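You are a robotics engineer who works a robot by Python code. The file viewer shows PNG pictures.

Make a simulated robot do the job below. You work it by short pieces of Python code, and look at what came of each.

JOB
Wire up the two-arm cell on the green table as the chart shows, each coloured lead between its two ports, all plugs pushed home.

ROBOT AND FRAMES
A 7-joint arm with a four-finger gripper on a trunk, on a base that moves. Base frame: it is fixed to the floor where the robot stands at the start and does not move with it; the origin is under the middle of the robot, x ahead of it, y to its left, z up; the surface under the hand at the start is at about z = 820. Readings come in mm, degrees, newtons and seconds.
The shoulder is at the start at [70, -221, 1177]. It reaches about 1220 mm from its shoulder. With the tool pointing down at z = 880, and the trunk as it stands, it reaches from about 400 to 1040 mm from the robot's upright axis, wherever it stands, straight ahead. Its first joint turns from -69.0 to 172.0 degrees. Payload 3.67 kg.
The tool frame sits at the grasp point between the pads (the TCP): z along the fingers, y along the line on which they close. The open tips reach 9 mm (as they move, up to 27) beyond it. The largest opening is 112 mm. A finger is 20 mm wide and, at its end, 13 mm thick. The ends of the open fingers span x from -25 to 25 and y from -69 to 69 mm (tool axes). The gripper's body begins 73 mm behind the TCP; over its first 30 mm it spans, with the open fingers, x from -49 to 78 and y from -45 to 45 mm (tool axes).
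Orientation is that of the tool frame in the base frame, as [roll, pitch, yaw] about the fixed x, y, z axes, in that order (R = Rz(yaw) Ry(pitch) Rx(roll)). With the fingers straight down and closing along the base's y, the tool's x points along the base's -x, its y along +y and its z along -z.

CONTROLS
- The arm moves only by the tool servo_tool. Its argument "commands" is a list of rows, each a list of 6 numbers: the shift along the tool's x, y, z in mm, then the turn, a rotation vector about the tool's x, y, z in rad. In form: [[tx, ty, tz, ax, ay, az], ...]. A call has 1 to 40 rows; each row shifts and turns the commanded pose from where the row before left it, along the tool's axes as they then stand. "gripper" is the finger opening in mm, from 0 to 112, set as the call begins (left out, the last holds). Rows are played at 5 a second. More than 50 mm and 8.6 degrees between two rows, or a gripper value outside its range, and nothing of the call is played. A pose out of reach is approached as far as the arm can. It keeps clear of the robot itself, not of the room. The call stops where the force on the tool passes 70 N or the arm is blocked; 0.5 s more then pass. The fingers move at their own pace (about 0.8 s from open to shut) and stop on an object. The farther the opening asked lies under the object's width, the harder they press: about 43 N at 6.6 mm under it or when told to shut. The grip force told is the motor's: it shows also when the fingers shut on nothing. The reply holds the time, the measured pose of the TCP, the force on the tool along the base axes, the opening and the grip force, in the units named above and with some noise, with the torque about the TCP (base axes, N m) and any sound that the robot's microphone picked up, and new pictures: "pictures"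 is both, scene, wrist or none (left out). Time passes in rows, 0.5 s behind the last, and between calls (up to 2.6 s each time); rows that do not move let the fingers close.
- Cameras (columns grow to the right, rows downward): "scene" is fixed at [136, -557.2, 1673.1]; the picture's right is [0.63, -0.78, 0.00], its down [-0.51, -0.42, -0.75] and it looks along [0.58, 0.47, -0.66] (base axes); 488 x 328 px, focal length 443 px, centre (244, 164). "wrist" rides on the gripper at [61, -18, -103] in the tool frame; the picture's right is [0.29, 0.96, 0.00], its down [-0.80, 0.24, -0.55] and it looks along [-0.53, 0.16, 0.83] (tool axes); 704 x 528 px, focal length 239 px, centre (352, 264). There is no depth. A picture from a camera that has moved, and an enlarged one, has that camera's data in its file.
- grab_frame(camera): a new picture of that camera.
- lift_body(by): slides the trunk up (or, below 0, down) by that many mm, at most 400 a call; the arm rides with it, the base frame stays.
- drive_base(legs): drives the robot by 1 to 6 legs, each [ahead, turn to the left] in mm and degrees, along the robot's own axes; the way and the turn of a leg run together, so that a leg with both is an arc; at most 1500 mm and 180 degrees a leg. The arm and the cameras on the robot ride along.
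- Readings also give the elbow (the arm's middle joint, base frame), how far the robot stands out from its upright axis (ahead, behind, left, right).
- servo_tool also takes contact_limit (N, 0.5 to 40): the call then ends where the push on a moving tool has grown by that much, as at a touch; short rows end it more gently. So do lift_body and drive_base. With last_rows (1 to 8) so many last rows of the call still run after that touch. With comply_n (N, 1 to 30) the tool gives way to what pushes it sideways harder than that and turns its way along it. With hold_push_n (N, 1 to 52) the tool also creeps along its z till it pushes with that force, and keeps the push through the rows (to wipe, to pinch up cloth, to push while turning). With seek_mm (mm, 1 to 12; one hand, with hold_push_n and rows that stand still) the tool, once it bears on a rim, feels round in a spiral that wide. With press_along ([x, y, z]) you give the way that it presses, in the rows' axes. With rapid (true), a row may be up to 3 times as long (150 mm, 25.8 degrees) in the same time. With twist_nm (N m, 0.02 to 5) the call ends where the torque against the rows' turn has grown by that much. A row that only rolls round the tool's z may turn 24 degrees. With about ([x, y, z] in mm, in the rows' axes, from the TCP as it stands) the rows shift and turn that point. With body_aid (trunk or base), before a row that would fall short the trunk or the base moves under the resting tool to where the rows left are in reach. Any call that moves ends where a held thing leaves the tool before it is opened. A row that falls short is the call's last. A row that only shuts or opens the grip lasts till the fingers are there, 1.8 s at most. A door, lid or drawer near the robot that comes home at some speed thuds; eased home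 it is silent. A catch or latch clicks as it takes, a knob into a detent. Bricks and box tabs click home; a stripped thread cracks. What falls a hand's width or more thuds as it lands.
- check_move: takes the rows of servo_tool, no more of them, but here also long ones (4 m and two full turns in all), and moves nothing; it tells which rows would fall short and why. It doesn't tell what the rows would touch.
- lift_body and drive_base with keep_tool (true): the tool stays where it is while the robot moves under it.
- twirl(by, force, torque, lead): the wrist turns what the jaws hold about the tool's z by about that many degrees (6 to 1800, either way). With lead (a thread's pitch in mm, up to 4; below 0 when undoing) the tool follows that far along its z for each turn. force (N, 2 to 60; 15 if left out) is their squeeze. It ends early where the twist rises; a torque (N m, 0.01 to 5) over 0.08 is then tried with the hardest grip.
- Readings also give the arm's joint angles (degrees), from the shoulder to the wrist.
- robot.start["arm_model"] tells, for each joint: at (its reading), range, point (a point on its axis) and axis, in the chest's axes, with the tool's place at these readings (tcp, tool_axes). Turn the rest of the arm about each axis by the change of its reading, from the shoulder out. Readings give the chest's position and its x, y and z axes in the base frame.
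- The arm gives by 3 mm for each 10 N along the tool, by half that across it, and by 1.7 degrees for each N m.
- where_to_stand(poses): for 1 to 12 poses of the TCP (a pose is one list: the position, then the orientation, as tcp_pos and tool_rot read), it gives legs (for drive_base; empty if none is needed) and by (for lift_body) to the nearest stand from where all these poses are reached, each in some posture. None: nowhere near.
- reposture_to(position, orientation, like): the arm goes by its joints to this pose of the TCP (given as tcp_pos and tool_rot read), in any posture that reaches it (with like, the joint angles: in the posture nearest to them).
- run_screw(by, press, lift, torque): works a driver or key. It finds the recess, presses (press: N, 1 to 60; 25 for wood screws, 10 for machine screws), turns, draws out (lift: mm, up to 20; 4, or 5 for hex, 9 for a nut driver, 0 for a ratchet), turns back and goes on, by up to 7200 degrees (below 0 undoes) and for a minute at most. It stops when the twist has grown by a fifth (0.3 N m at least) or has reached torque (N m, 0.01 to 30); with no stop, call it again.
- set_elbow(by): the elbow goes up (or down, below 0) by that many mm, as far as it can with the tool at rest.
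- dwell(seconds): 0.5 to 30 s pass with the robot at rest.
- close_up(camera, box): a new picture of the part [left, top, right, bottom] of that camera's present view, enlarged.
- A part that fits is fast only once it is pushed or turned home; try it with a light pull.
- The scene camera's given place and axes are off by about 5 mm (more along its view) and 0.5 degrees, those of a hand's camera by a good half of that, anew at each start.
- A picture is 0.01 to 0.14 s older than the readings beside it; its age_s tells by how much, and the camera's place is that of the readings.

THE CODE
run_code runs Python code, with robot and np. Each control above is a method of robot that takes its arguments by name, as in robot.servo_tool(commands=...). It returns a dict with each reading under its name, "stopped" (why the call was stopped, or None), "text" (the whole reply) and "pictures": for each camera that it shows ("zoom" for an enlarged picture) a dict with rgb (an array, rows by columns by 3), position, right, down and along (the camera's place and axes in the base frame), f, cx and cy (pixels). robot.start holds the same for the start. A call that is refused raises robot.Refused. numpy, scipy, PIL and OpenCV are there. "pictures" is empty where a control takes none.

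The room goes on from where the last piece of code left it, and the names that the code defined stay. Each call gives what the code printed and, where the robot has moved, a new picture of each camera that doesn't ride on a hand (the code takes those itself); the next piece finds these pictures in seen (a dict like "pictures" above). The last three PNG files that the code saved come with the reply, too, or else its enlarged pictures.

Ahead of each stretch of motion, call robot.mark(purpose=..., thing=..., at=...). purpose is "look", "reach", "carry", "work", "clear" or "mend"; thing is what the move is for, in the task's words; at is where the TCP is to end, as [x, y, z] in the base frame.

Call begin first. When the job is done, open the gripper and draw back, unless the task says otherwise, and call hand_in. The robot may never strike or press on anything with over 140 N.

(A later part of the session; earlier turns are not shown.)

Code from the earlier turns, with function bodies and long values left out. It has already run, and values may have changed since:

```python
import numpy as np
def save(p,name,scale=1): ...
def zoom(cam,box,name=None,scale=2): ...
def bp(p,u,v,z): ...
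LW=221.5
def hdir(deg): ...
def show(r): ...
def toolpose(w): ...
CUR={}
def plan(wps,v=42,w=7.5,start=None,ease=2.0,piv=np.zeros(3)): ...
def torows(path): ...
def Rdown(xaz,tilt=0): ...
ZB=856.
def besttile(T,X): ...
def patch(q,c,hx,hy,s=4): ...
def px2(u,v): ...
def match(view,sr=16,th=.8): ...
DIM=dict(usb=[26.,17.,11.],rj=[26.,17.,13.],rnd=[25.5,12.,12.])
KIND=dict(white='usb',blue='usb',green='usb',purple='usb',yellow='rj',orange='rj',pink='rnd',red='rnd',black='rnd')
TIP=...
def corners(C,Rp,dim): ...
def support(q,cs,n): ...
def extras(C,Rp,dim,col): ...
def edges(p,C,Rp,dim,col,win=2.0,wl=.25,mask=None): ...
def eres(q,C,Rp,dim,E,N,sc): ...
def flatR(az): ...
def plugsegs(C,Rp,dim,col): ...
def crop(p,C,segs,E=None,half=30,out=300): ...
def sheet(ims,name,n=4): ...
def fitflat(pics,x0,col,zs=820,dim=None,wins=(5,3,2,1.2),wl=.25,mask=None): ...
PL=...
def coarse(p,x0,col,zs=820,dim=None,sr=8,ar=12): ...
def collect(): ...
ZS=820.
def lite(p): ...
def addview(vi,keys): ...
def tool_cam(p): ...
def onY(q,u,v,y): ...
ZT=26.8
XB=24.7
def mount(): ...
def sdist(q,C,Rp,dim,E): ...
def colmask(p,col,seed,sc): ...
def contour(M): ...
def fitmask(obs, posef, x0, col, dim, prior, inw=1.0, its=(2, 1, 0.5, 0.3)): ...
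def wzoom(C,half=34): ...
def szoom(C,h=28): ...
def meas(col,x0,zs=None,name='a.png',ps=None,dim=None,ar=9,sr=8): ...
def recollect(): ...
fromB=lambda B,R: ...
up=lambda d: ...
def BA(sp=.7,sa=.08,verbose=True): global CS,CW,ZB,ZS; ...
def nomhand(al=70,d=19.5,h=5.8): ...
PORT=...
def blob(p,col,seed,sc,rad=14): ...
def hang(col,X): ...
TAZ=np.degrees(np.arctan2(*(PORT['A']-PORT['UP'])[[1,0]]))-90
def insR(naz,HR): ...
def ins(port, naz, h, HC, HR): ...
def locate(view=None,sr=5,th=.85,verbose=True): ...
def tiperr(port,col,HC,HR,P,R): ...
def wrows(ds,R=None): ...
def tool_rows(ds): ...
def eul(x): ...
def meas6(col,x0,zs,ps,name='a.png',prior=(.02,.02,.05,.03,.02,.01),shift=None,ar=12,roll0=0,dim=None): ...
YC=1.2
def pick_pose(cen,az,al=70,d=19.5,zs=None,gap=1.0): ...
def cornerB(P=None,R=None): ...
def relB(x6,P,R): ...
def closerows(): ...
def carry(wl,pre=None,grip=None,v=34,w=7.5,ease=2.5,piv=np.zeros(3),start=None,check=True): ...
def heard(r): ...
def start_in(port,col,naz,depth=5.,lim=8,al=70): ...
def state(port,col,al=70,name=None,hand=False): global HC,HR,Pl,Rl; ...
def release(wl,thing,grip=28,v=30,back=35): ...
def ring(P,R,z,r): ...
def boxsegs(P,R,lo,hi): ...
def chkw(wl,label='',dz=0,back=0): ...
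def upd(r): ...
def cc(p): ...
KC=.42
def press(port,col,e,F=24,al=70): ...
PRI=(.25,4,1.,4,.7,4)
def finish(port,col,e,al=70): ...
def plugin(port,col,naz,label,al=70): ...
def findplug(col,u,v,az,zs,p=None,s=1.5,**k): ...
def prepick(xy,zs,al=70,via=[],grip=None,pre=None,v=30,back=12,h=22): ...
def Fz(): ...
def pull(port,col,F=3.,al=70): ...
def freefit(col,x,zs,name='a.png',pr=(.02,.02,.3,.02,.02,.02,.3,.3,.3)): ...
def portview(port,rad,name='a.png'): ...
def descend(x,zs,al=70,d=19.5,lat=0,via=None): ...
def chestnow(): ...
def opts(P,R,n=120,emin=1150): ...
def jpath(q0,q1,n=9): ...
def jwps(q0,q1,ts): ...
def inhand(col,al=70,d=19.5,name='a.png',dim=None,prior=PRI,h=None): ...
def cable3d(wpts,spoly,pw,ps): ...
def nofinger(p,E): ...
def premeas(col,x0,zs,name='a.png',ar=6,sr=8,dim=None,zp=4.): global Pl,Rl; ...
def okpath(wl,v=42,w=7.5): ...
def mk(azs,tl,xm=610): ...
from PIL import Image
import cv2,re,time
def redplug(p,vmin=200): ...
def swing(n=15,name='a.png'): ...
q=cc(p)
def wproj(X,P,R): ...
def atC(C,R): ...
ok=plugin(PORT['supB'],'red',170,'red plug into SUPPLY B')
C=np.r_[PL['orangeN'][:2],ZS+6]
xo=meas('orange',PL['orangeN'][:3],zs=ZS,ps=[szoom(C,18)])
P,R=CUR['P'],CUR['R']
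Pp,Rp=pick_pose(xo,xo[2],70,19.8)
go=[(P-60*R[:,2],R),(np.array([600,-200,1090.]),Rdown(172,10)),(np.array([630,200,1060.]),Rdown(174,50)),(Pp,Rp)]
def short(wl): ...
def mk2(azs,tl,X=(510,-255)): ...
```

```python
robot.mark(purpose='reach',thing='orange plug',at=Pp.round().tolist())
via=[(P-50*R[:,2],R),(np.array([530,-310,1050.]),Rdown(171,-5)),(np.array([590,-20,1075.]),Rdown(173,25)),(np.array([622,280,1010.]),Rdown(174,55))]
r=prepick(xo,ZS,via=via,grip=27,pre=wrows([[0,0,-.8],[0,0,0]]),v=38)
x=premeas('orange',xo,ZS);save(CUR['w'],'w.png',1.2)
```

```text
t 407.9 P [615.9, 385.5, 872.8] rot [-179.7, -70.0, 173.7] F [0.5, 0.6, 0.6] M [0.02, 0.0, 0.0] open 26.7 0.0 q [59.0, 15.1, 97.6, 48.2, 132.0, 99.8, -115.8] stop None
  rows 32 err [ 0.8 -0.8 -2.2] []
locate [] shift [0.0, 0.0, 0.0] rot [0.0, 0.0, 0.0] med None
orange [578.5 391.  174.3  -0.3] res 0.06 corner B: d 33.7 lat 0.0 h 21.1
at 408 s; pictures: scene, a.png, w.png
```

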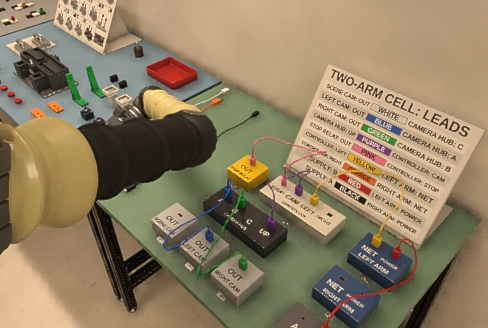

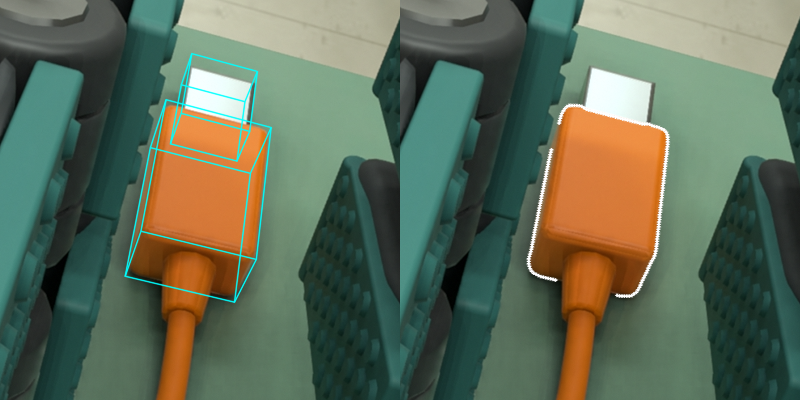

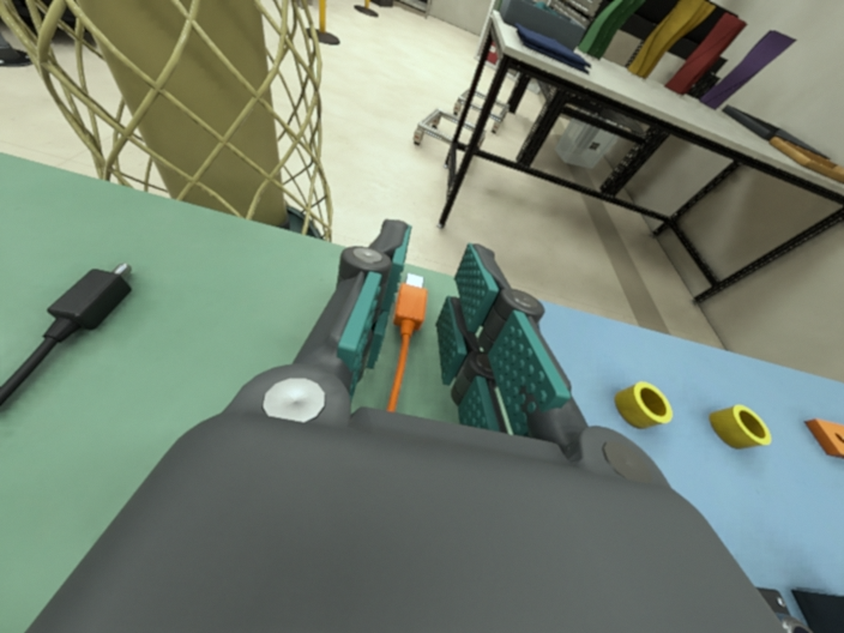

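```python
r=descend(x,ZS,d=19.8)
x=premeas('orange',x[:3],ZS,sr=4,ar=4)
zoom('scene',[270,215,440,328],'b.png')
```

```text
t 410.4 P [602.7, 387.4, 852.4] rot [-179.8, -70.1, 173.6] F [-1.2, 0.7, 0.7] M [0.08, 0.06, -0.03] open 26.7 0.1 q [57.8, 14.4, 97.2, 47.7, 131.4, 98.7, -116.7] stop stopped in row 10: the force on the tool changed by as much as was asked; the commanded pose now lies on the row's line, as far along as the tool got
locate [] shift [0.0, 0.0, 0.0] rot [0.0, 0.0, 0.0] med None
orange [577.9 391.8 174.3  -0.4] res 0.05 corner B: d 20.7 lat -0.1 h 0.9
at 410 s; pictures: scene, a.png, b.png
```

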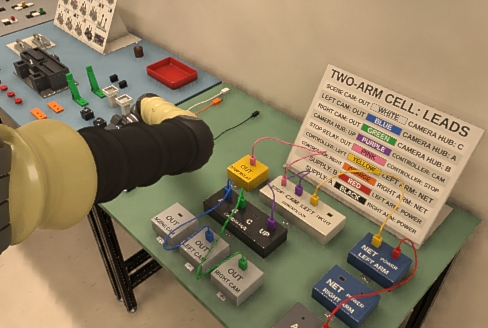

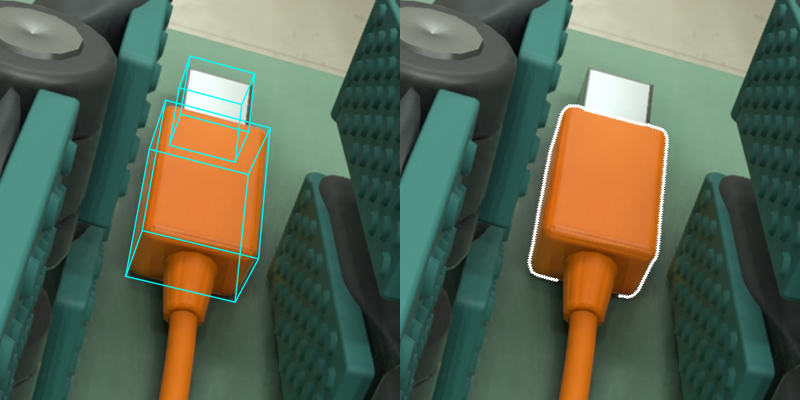

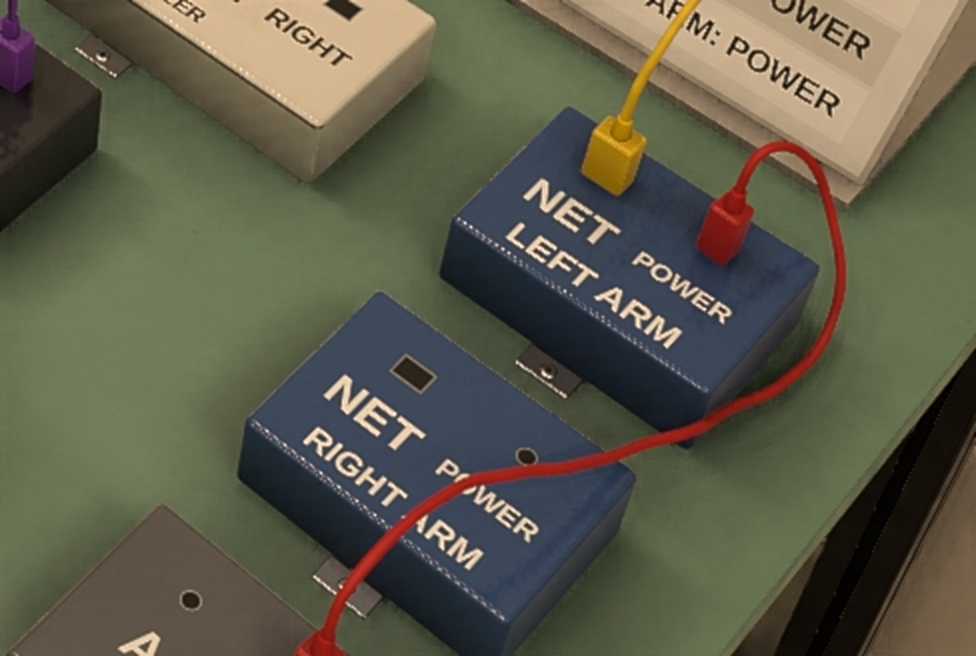

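```python
from scipy.spatial.transform import Rotation as Rot
def shaped(wl,v=34,w=6,N=(7,3),start=None):
    path=plan(wl,v=v,w=w,ease=0,start=start)
    Ps=np.array([p for p,R in path]);Q=Rot.from_matrix([R for p,R in path]).as_quat()
    for i in range(1,len(Q)):
        if Q[i]@Q[i-1]<0: Q[i]=-Q[i]
    A=np.c_[Ps,Q]
    for n in N:
        A=np.vstack([A[:1]]*(n-1)+[A]+[A[-1:]]*(n-1));A=np.array([A[i:i+n].mean(0) for i in range(len(A)-n+1)])
    return [(a[:3],Rot.from_quat(a[3:]).as_matrix()) for a in A]
def okp(path):
    k=int(np.ceil((len(path)-1)/39));pp=path[::k]+([path[-1]] if (len(path)-1)%k else [])
    t=robot.check_move(commands=torows(pp))['text'];return ('ok' if 'every row' in t else t.split('; another')[0][:200])+f' /{len(pp)-1}'
def play(path,pre=None,grip=None):
    rows=(pre or [])+torows(path)
    for i in range(0,len(rows),40):
        r=robot.servo_tool(commands=rows[i:i+40],**({'gripper':grip} if grip is not None and i==0 else {}))
        if r['stopped']: break
    upd(r);show(r);print('  rows',len(rows),'err',CUR['P']-path[-1][0],[l for l in r['text'].split('\n') if 'heard' in l or 'short' in l]);return r
def DL(x,y,z,azs,tl): return (np.array([x,y,z],float)+hdir(azs)*(62+.25*tl),Rdown(azs,tl))
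P,R=CUR['P'],CUR['R']
lift=[(P+[8,0,55],Rdown(174,65)),(np.array([740,372,1120.]),Rdown(174,42)),DL(940,350,1275,172,30),DL(950,345,1350,170,28)]
over=[DL(860,220,1450,165,28),DL(720,-20,1485,158,28),DL(600,-215,1465,155,28),DL(522,-258,1385,155,28)]
land=[DL(522,-258,1315,155,28),DL(560,-262,1285,158,26),DL(650,-270,1235,165,20),DL(740,-280,1110,172,5)]
HCo,HRo=nomhand(70,20.5,5.6);HCo=HCo+[0,1.,0]
Io=ins(PORT['ranet'],180+TAZ,30,HCo,HRo)
pa=shaped(lift);print(len(pa),okp(pa))
pa=shaped(lift+over);print(len(pa),okp(pa))
pa=shaped(lift+over+land+[Io]);print(len(pa),okp(pa))
```

```text
27 ok /26
51 ok /25
68 ok /34
at 410 s; pictures: scene
```

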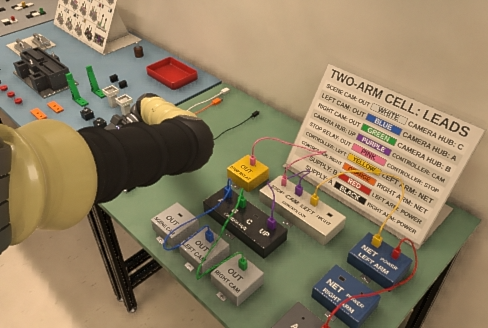

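```python
col='orange'
robot.mark(purpose='carry',thing='orange plug to RIGHT ARM NET',at=Io[0].round().tolist())
r=play(shaped(lift,v=32),pre=wrows([[0,0,.3],[0,0,0],[0,0,0]]),grip=6)
HC,HR=inhand('orange',d=20.5,name='b.png')
ims=swing(14)
```

```text
t 417.1 P [882.8, 358.2, 1351.7] rot [-179.9, -27.6, 170.3] F [0.1, 0.0, -0.1] M [0.01, -0.03, -0.02] open 18.1 42.7 q [99.5, 17.2, 90.9, 39.4, 119.0, 111.1, -111.1] stop None
  rows 30 err [-0.5  1.6  2. ] []
in hand: along,lat,up,roll,pitch,yaw [0.81, 0.06, -0.46, -0.01, 1.04, 0.1] res 0.08
at 419 s; pictures: scene, b.png, a.png
```

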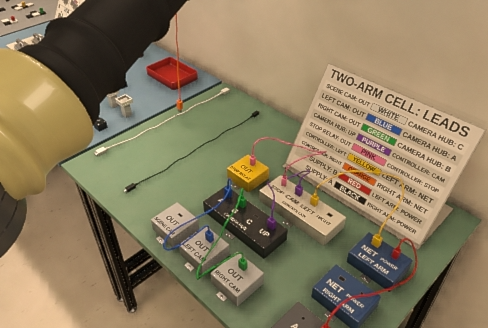

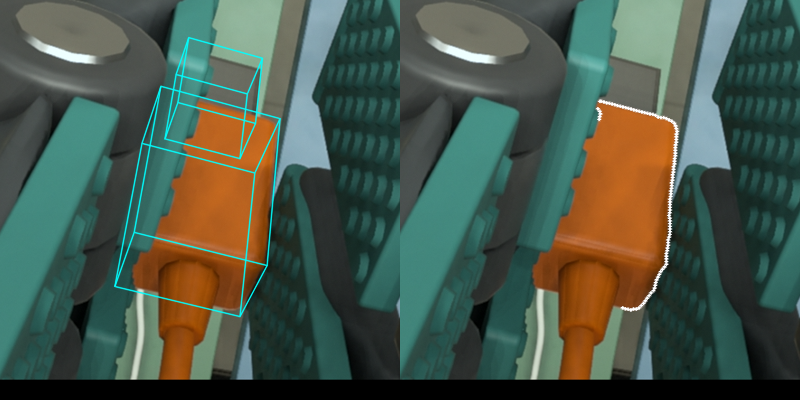

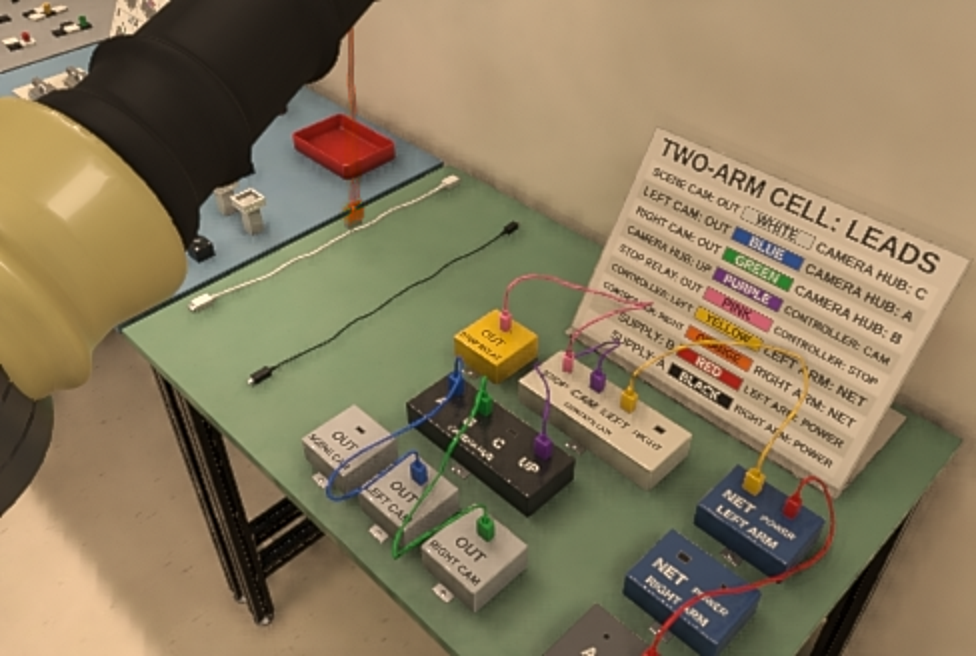

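```python
q=cc(seen['scene']) if 'scene' in seen else q
uvs=[];tiles=[]
for i in range(8):
    p=zoom('scene',[160,85,200,125]);im=p['rgb'].astype(float);q=cc(p)
    m=((im[...,0]>170)&(im[...,1]<130)&(im[...,1]>50)&(im[...,2]<60)).astype(np.uint8);m=cv2.morphologyEx(m,cv2.MORPH_OPEN,np.ones((35,35),np.uint8));ys,xs=np.nonzero(m)
    if len(xs): print(bp(q,xs.mean(),ys.mean(),875).round(),end=' ')
    tiles.append(np.array(Image.fromarray(p['rgb']).resize((330,330))))
    robot.grab_frame(camera='scene')
Image.fromarray(np.vstack([np.hstack(tiles[:4]),np.hstack(tiles[4:])])).save('a.png')
print([bp(q,xs.mean(),ys.mean(),z).round().tolist() for z in(860,870,880,890)])
```

```text
code131:10: RuntimeWarning: Mean of empty slice.
  print([bp(q,xs.mean(),ys.mean(),z).round().tolist() for z in(860,870,880,890)])
numpy/_core/_methods.py:144: RuntimeWarning: invalid value encountered in scalar divide
  ret = ret.dtype.type(ret / rcount)
[[nan, nan, nan], [nan, nan, nan], [nan, nan, nan], [nan, nan, nan]]
at 422 s; pictures: a.png
```

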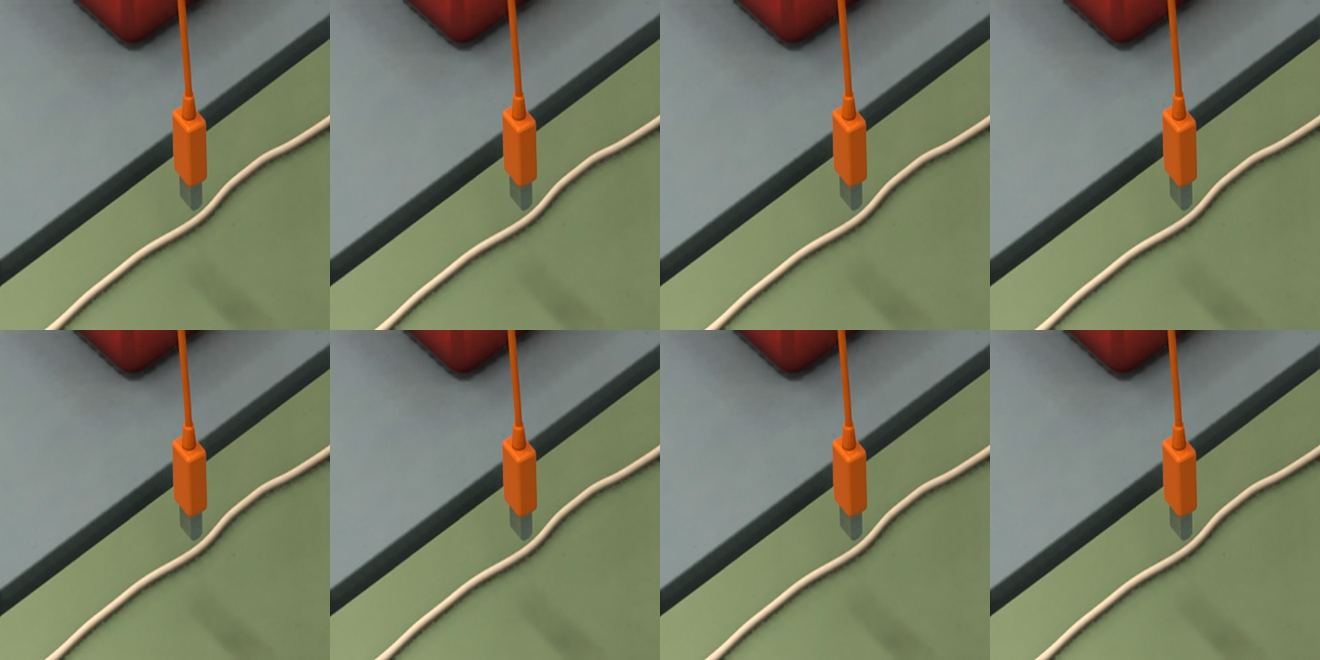

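```python
H,W=p['rgb'].shape[:2]
print([bp(q,190/330*W,148/330*H,z).round().tolist() for z in(860,870,880,890)])
X=hang('orange',bp(q,190/330*W,148/330*H,875))
save(p,'a.png',1)
```

```text
[[960.0, 383.0, 860.0], [950.0, 371.0, 870.0], [939.0, 360.0, 880.0], [929.0, 348.0, 890.0]]
hang [931.5 347.3 952.2] [18.9 18.9] [  49.9  -11.2 -399.8]
at 422 s; pictures: a.png
```

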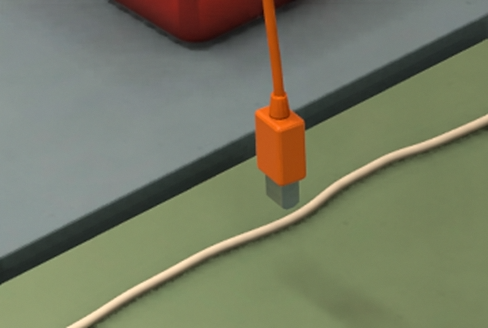

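```python
def DL(x,y,z,azs,tl,d=48): return (np.array([x,y,z],float)+hdir(azs)*d,Rdown(azs,tl))
over=[DL(860,220,1450,165,28),DL(715,-20,1480,158,28),DL(590,-215,1460,155,28),DL(522,-255,1400,155,28),DL(515,-258,1340,155,28)]
land=[DL(517,-258,1305,155,28),DL(555,-262,1275,158,26),DL(640,-270,1225,165,20),DL(720,-280,1090,172,5)]
Io=ins(PORT['ranet'],180+TAZ,30,HC,HR)
t=okp(shaped(over+land+[Io]));print(t)
pa=shaped(over,v=32);print(len(pa),okp(pa))
if t.startswith('ok') and len(pa)<=41:
    r=play(pa);ims=swing(14);save(CUR['w'],'w.png',1.2)
```

```text
ok /25
36 ok /35
t 429.8 P [468.0, -237.6, 1340.6] rot [179.9, -28.1, 154.7] F [0.1, -0.2, -0.4] M [0.07, -0.02, -0.02] open 18.1 43.2 q [114.4, 107.5, 92.9, 137.2, 135.1, 111.2, -80.7] stop None
  rows 35 err [-4.7  1.1  0.4] []
at 431 s; pictures: scene, a.png, w.png
```

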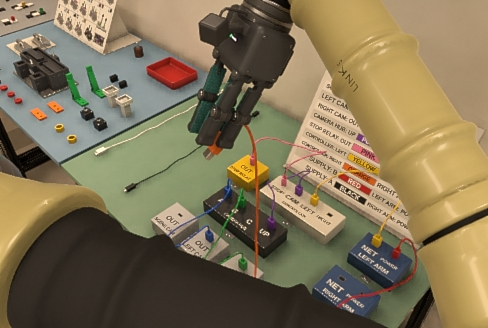

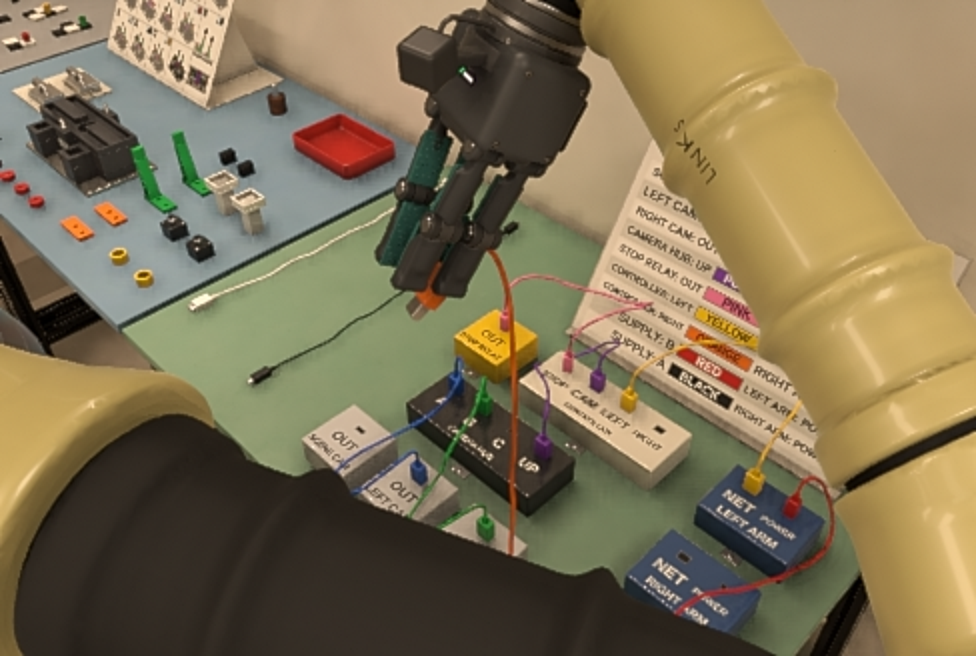

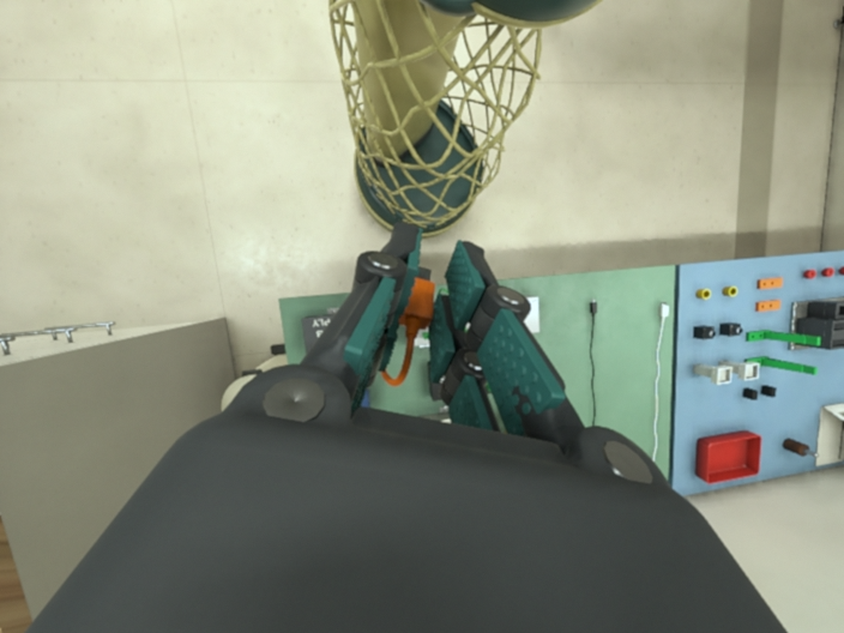

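```python
land=[DL(517,-258,1305,156,28),DL(555,-262,1275,160,26),DL(640,-270,1225,167,20),DL(715,-279,1090,173,3)]
pa=plan(land,v=20,w=5,ease=2);print(okp(pa+plan([Io],start=pa[-1])[1:]))
r=play(pa);save(CUR['w'],'w.png',1.5)
```

```text
ok /26
t 437.9 P [668.5, -272.5, 1088.4] rot [179.8, -3.1, 173.2] F [-0.1, -0.1, -0.7] M [0.0, 0.04, -0.03] open 18.1 43.1 q [102.3, 101.8, 70.8, 125.2, 86.6, 86.9, -119.3] stop None
  rows 19 err [ 0.2  2.4 -0.6] []
at 438 s; pictures: scene, w.png
```

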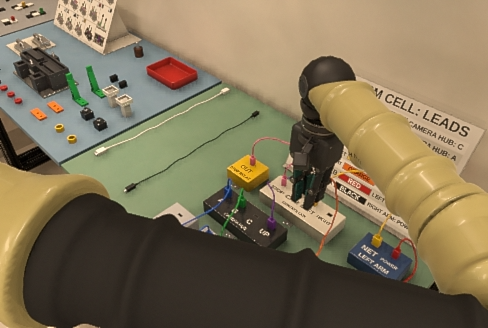

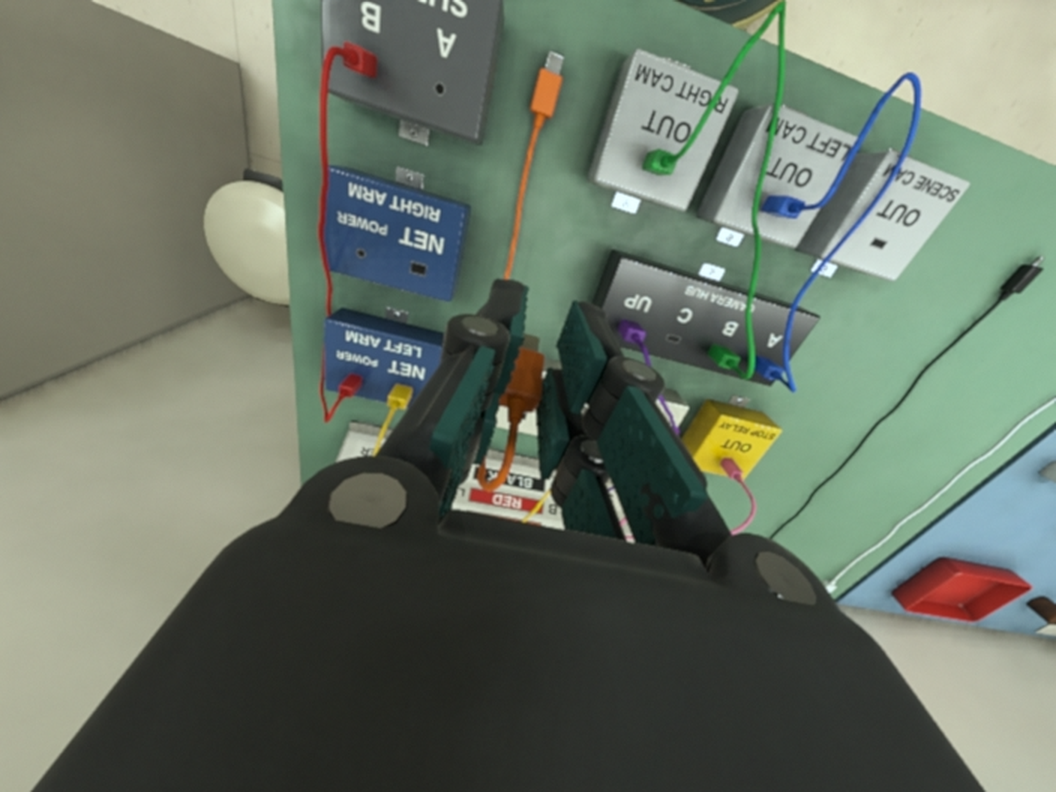

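```python
qw=cc(CUR['w']);X=bp(qw,545/1.5,93/1.5,ZS+8);xo2=meas('orange',(X[0],X[1],174),zs=ZS,name='c.png')
r=carry([(Io[0]+[8,18,55],Rdown(174,-14)),Io],v=24,ease=2.5)
Pl,Rl=locate();HC,HR=inhand('orange',d=20.5,name='b.png');tiperr(PORT['ranet'],'orange',HC,HR,Pl,Rl)
portview(PORT['ranet'],(4.6,6.45),'a.png');save(CUR['w'],'w.png',1.3)
```

```text
orange [ 545.1 -272.9  170.5] res 0.17 cornerB rel: d 156.6 lat -24.7 h 242.0
t 440.4 P [665.1, -364.4, 925.7] rot [179.8, 18.7, 174.0] F [0.4, 0.8, -0.8] M [-0.01, 0.0, -0.05] open 18.1 42.5 q [96.8, 110.9, 52.8, 125.2, 50.7, 57.0, -116.0] stop None
  rows 11 err [ 0.1 -1.2 -1.6] []
locate ['rapow', 't8', 't9', 't12', 't13', 't23'] shift [-0.79, 0.52, -0.04] rot [-0.0, 0.04, 0.14] med 0.02
in hand: along,lat,up,roll,pitch,yaw [0.83, 0.1, -0.79, -0.01, 0.76, 0.05] res 0.07
tip-port (table axes) [-0.24, -0.39, 14.48] axis lean [-0.5, 0.1] n az 179.8
at 440 s; pictures: scene, b.png, a.png, w.png
```

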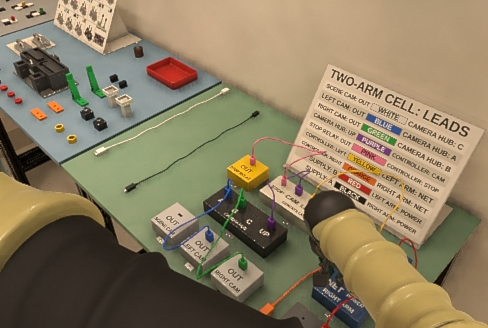

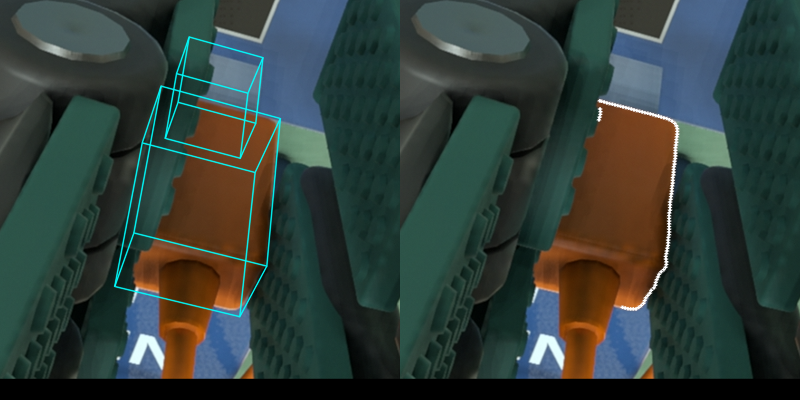

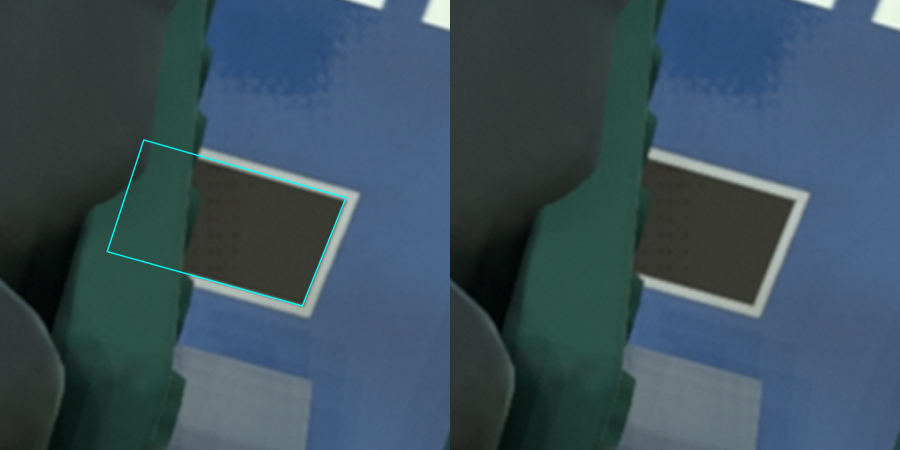

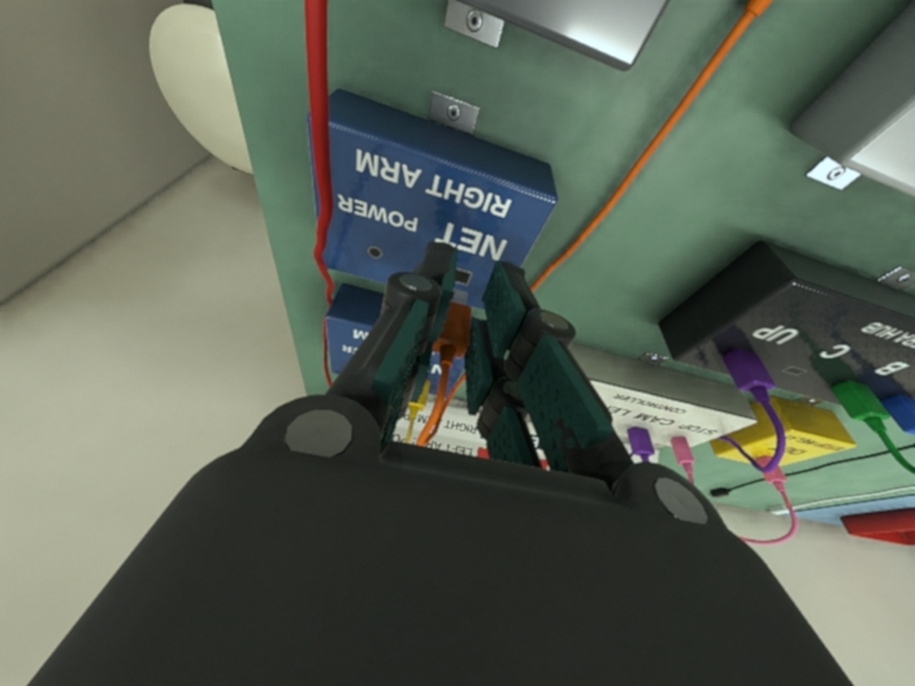

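```python
HC=HC+.7*HR[:,2]
ok=plugin(PORT['ranet'],'orange',180+TAZ,'orange plug into RIGHT ARM NET');print(ok)
save(CUR['w'],'w.png',1.2)
```

```text
start F [-1.4, 0.8, 2.7] None []
tip-port (table axes) [0.46, 0.25, -5.6] axis lean [0.5, -0.1] n az 180.1
press F [-2.0, -4.2, 24.6] M [-0.14, -0.54, -0.17] None ['heard: snap']
tip-port (table axes) [0.59, 0.28, -14.33] axis lean [1.5, -0.2] n az 179.9
pull F [-0.28, 0.51, 1.22] []
pull F [-0.17, 2.08, -3.67] []
tip-port (table axes) [0.43, 0.29, -14.3] axis lean [0.1, 0.1] n az 180.2
home
True
at 447 s; pictures: scene, w.png
```

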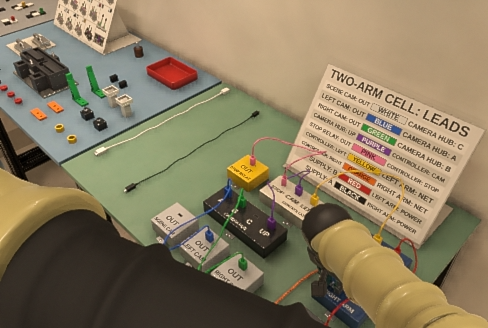

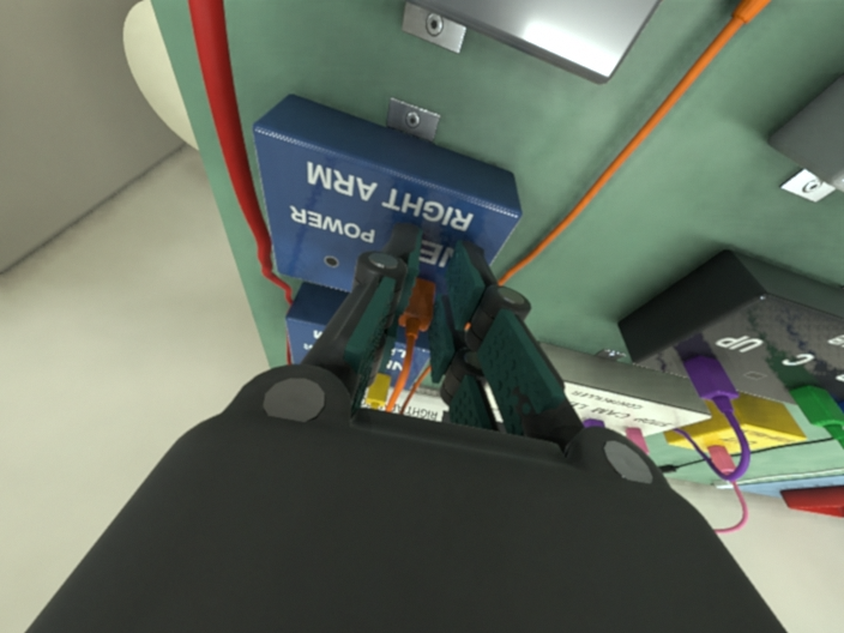

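```python
Pw,Rw=toolpose(CUR['w']);qw=cc(CUR['w']);Rd=Rl@Rw.T
qq=dict(qw);qq['position']=Pl+Rd@(qw['position']-Pw)
for k in('right','down','along'): qq[k]=Rd@qw[k]
for nm,u,v,z in[('RA near-left',521,212,ZB),('RA near-right',255,128,ZB),('supply far-left',606,78,ZB),('hub near-right',762,293,ZB),('hub far-right',632,361,ZB),('boot',745,12,ZS+6),('cable',640,140,ZS+2),('cable',540,250,ZS+2)]:
    print(nm,bp(qq,u/1.2,v/1.2,z).round(1))
print(LW,XB,ZT,YC)
zoom('scene',[230,260,330,328],'a.png')
```

```text
RA near-left [ 634.3 -327.5  858.8]
RA near-right [ 624.8 -437.4  858.8]
supply far-left [ 586.6 -322.7  858.8]
hub near-right [ 648.7 -190.3  858.8]
hub far-right [ 726.7 -199.1  858.8]
boot [ 566.9 -276.   825.2]
cable [ 608.7 -277.5  821.2]
cable [ 677.3 -289.8  821.2]
221.5 24.7 26.8 1.2
at 447 s; pictures: a.png
```

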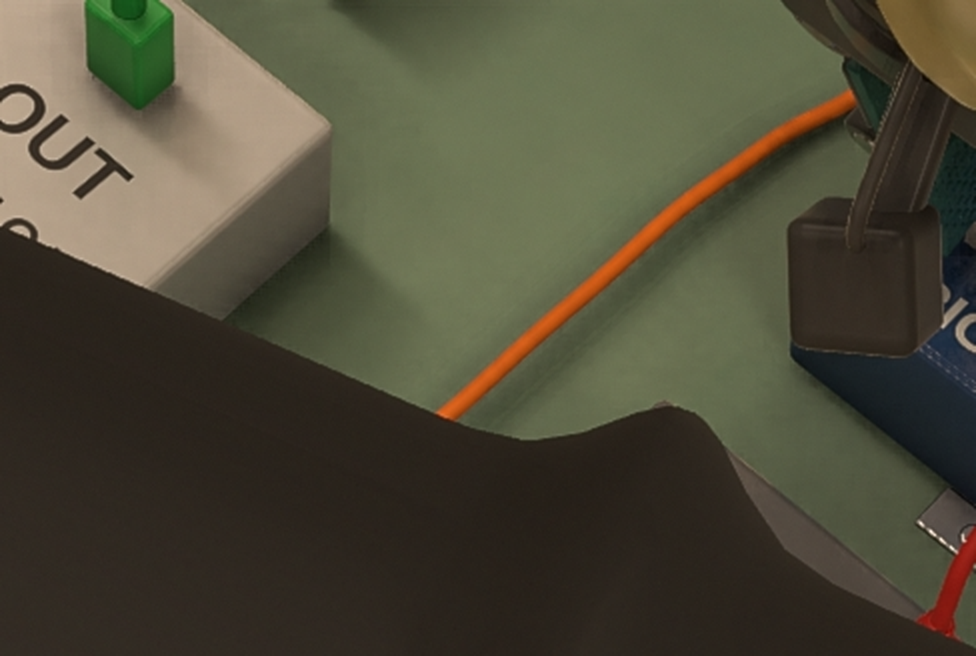

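```python
P,R=CUR['P'],CUR['R']
xy=(545.5,-273,179)
Pp,Rp=pick_pose(xy,179,70,19.8)
robot.mark(purpose='reach',thing='second orange plug',at=Pp.round().tolist())
via=[(P-50*R[:,2],R),(np.array([615,-305,985.]),Rdown(176,10)),(np.array([595,-272,950.]),Rdown(179,48))]
r=prepick(xy,ZS,via=via,grip=29,pre=wrows([[0,0,-.8],[0,0,0]]),v=26,h=26)
x=premeas('orange',xo2,ZS,ar=10);save(CUR['w'],'w.png',1.5)
```

```text
t 452.5 P [580.7, -276.4, 878.2] rot [-179.2, -69.9, 177.9] F [-0.3, -0.3, -0.7] M [-0.03, 0.02, 0.0] open 28.9 0.0 q [80.3, 72.6, 49.2, 90.1, 133.4, 96.3, -149.1] stop None
  rows 20 err [ 0.  -0.7 -0.8] []
locate ['supA', 't18', 't19'] shift [0.91, 1.11, -0.56] rot [-0.01, 0.0, -0.04] med 0.05
orange [ 546.9 -272.8  171.9    0. ] res 0.06 corner B: d 31.5 lat -2.3 h 25.5
at 453 s; pictures: scene, a.png, w.png
```

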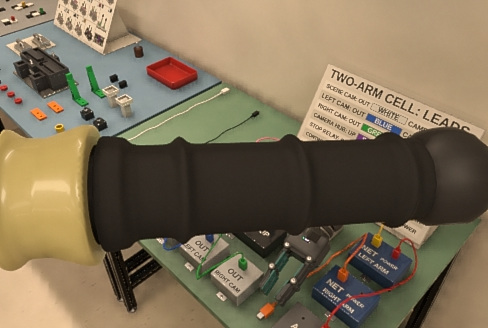

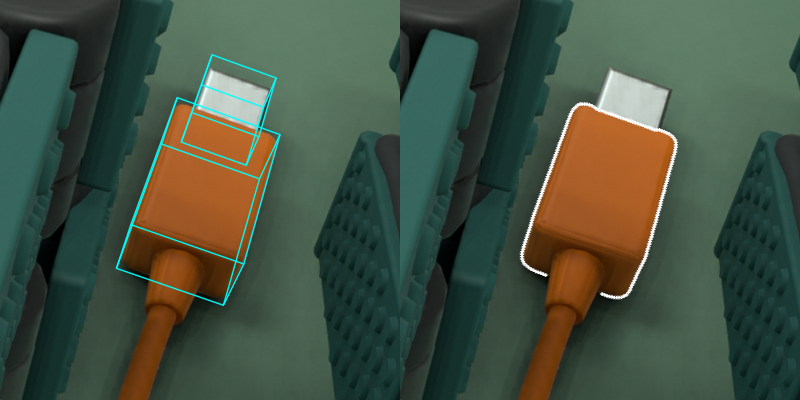

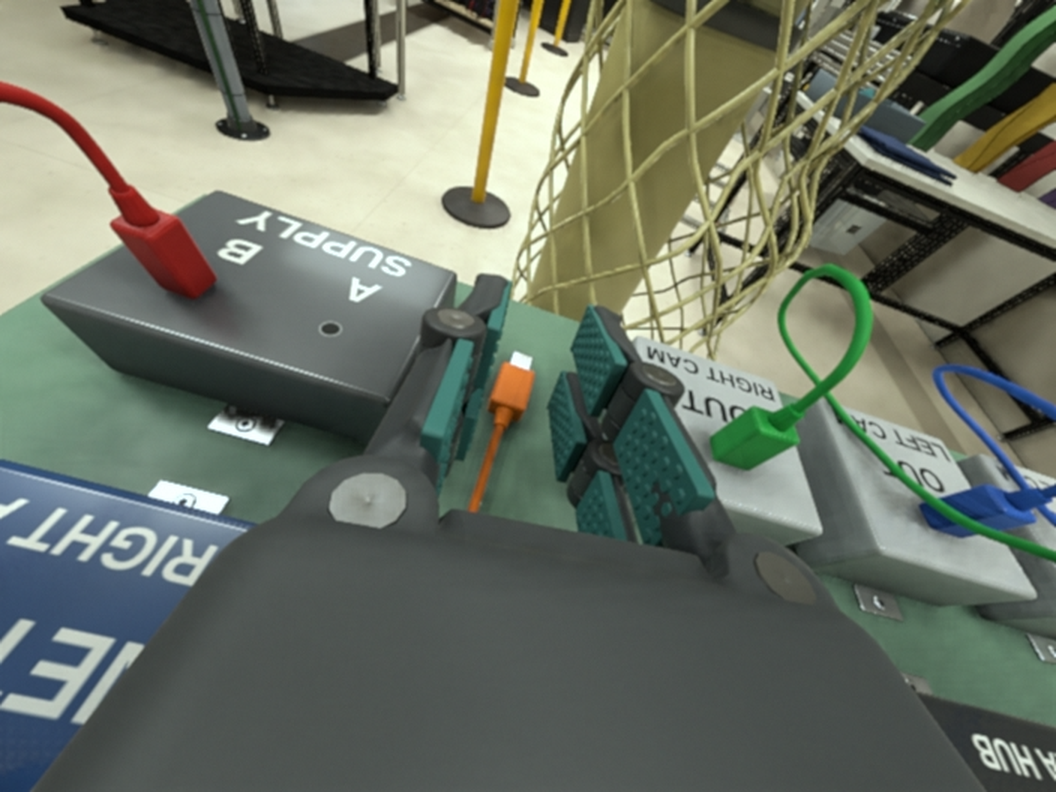

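```python
x1=np.array([x[0],x[1]-.6,178,x[3]])
r=descend(x1,ZS,d=19.8)
x=premeas('orange',x[:3],ZS,sr=4,ar=4)
zoom('scene',[250,215,440,328],'b.png')
```

```text
t 455.5 P [568.2, -276.6, 854.6] rot [179.3, -70.3, 178.8] F [-1.0, 0.1, -0.2] M [0.0, 0.01, 0.03] open 28.9 0.1 q [77.7, 71.3, 48.6, 89.0, 134.2, 93.8, -151.1] stop stopped in row 12: the force on the tool changed by as much as was asked; the commanded pose now lies on the row's line, as far along as the tool got
locate ['supA', 't19'] shift [0.43, 1.29, -1.87] rot [-0.02, 0.03, -0.08] med 0.02
orange [ 546.7 -272.7  172.4   -0.1] res 0.05 corner B: d 18.9 lat 0.1 h 1.0
at 455 s; pictures: scene, a.png, b.png
```

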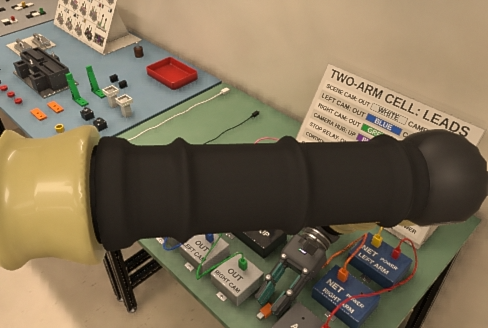

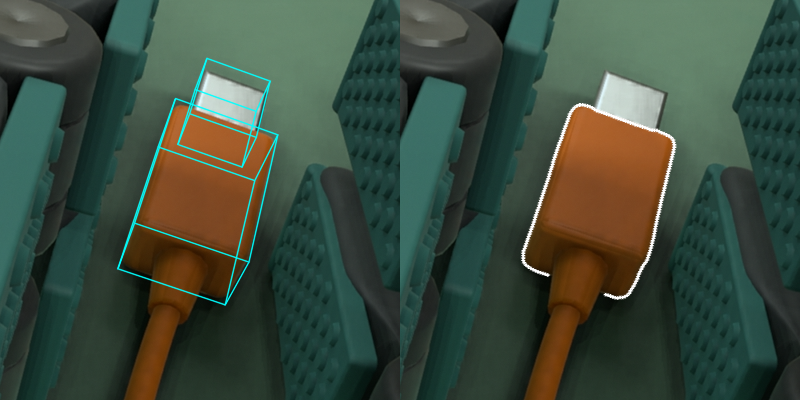

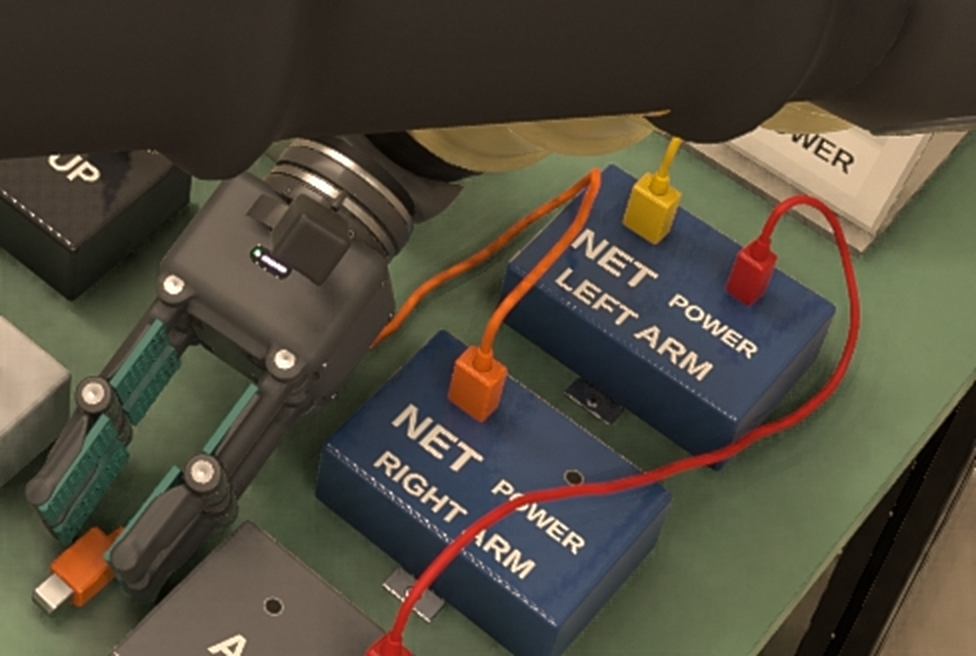

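```python
P,R=CUR['P'],CUR['R']
HC,HR=nomhand(70,19.8,5.3);HC=HC+[0,1.,0]
I=ins(PORT['right'],180+TAZ,30,HC,HR)
robot.mark(purpose='carry',thing='orange plug to CONTROLLER RIGHT',at=I[0].round().tolist())
wl=[(P+[6,0,55],Rdown(178,64)),(np.array([660,-268,1015.]),Rdown(176,32)),(np.array([785,-252,1005.]),Rdown(174,-6)),I]
r=carry(wl,pre=wrows([[.9,0,.2],[0,0,0],[0,0,0]]),grip=6,v=28)
Pl,Rl=locate();HC,HR=inhand('orange',d=19.8,name='b.png');tiperr(PORT['right'],'orange',HC,HR,Pl,Rl)
portview(PORT['right'],(4.6,6.45),'a.png');save(CUR['w'],'w.png',1.3)
```

```text
t 460.4 P [808.3, -247.3, 925.1] rot [-180.0, 19.9, 173.8] F [0.4, 0.0, -0.2] M [0.02, -0.01, 0.0] open 18.2 42.7 q [97.9, 87.0, 52.1, 112.5, 56.0, 55.4, -104.3] stop None
  rows 21 err [-0.2 -0.6 -0.8] []
locate ['t2', 't3', 't4', 't21', 't22'] shift [0.43, 0.41, 0.79] rot [-0.02, -0.01, 0.01] med 0.0
in hand: along,lat,up,roll,pitch,yaw [0.03, -0.03, -0.12, 0.0, 0.09, -0.08] res 0.1
tip-port (table axes) [-0.63, -0.27, 15.81] axis lean [-0.0, 0.0] n az 179.6
at 460 s; pictures: scene, b.png, a.png, w.png
```

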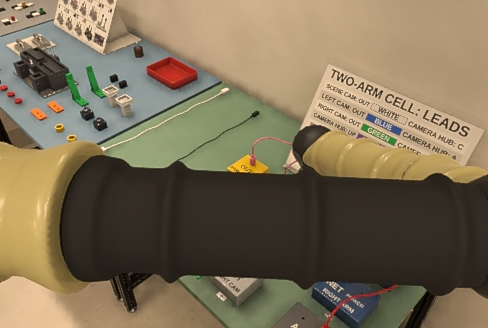

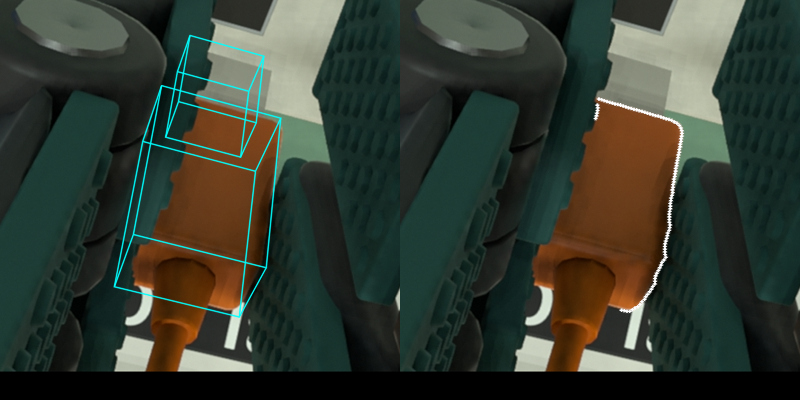

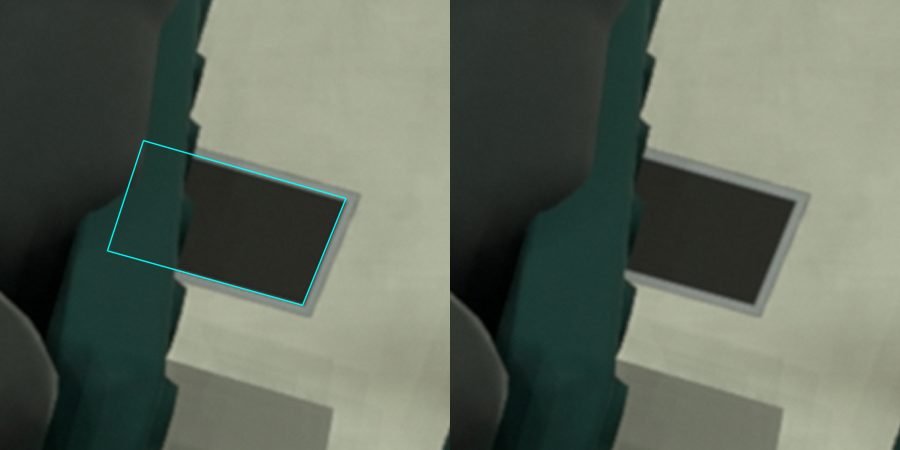

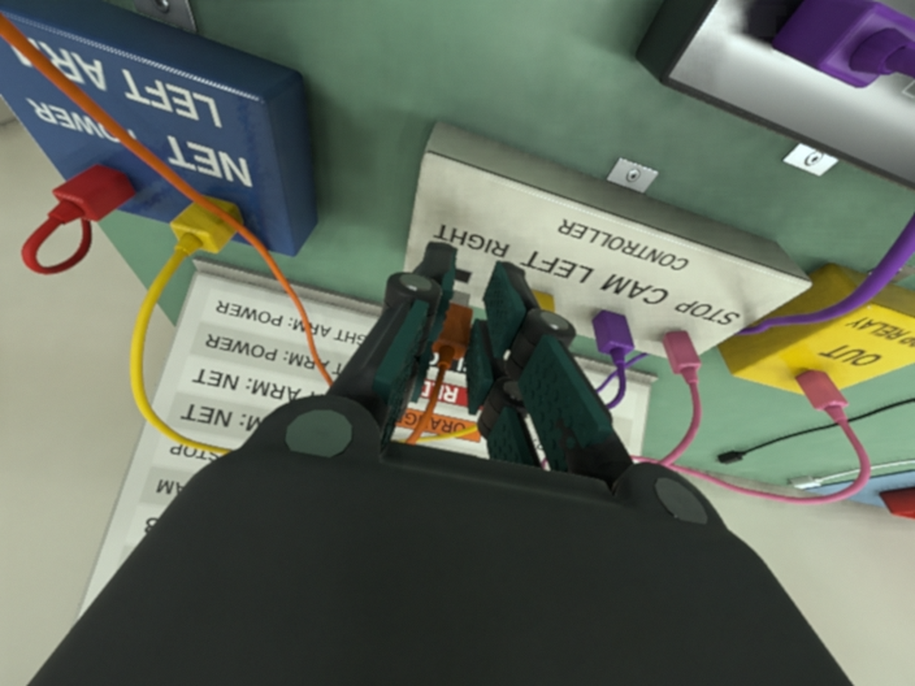

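```python
HC1,HR1=inhand('orange',d=19.8,name='b.png',prior=(.25,1,1,4,.7,.15),h=5.3);tiperr(PORT['right'],'orange',HC1,HR1,Pl,Rl)
p=zoom('wrist',[325,205,385,295]);P,R=toolpose(p)
sheet([crop(p,P+R@HC1,plugsegs(P+R@HC1,R@HR1,DIM[KIND['orange']],'orange'),None,28,700),crop(p,P+R@HC1,[],None,28,700)],'a.png',2)
```

```text
in hand: along,lat,up,roll,pitch,yaw [0.34, -0.21, 0.05, 0.01, 0.06, -1.91] res 0.07
tip-port (table axes) [-0.37, 0.77, 15.51] axis lean [-0.0, 1.9] n az 179.6
at 460 s; pictures: b.png, a.png
```

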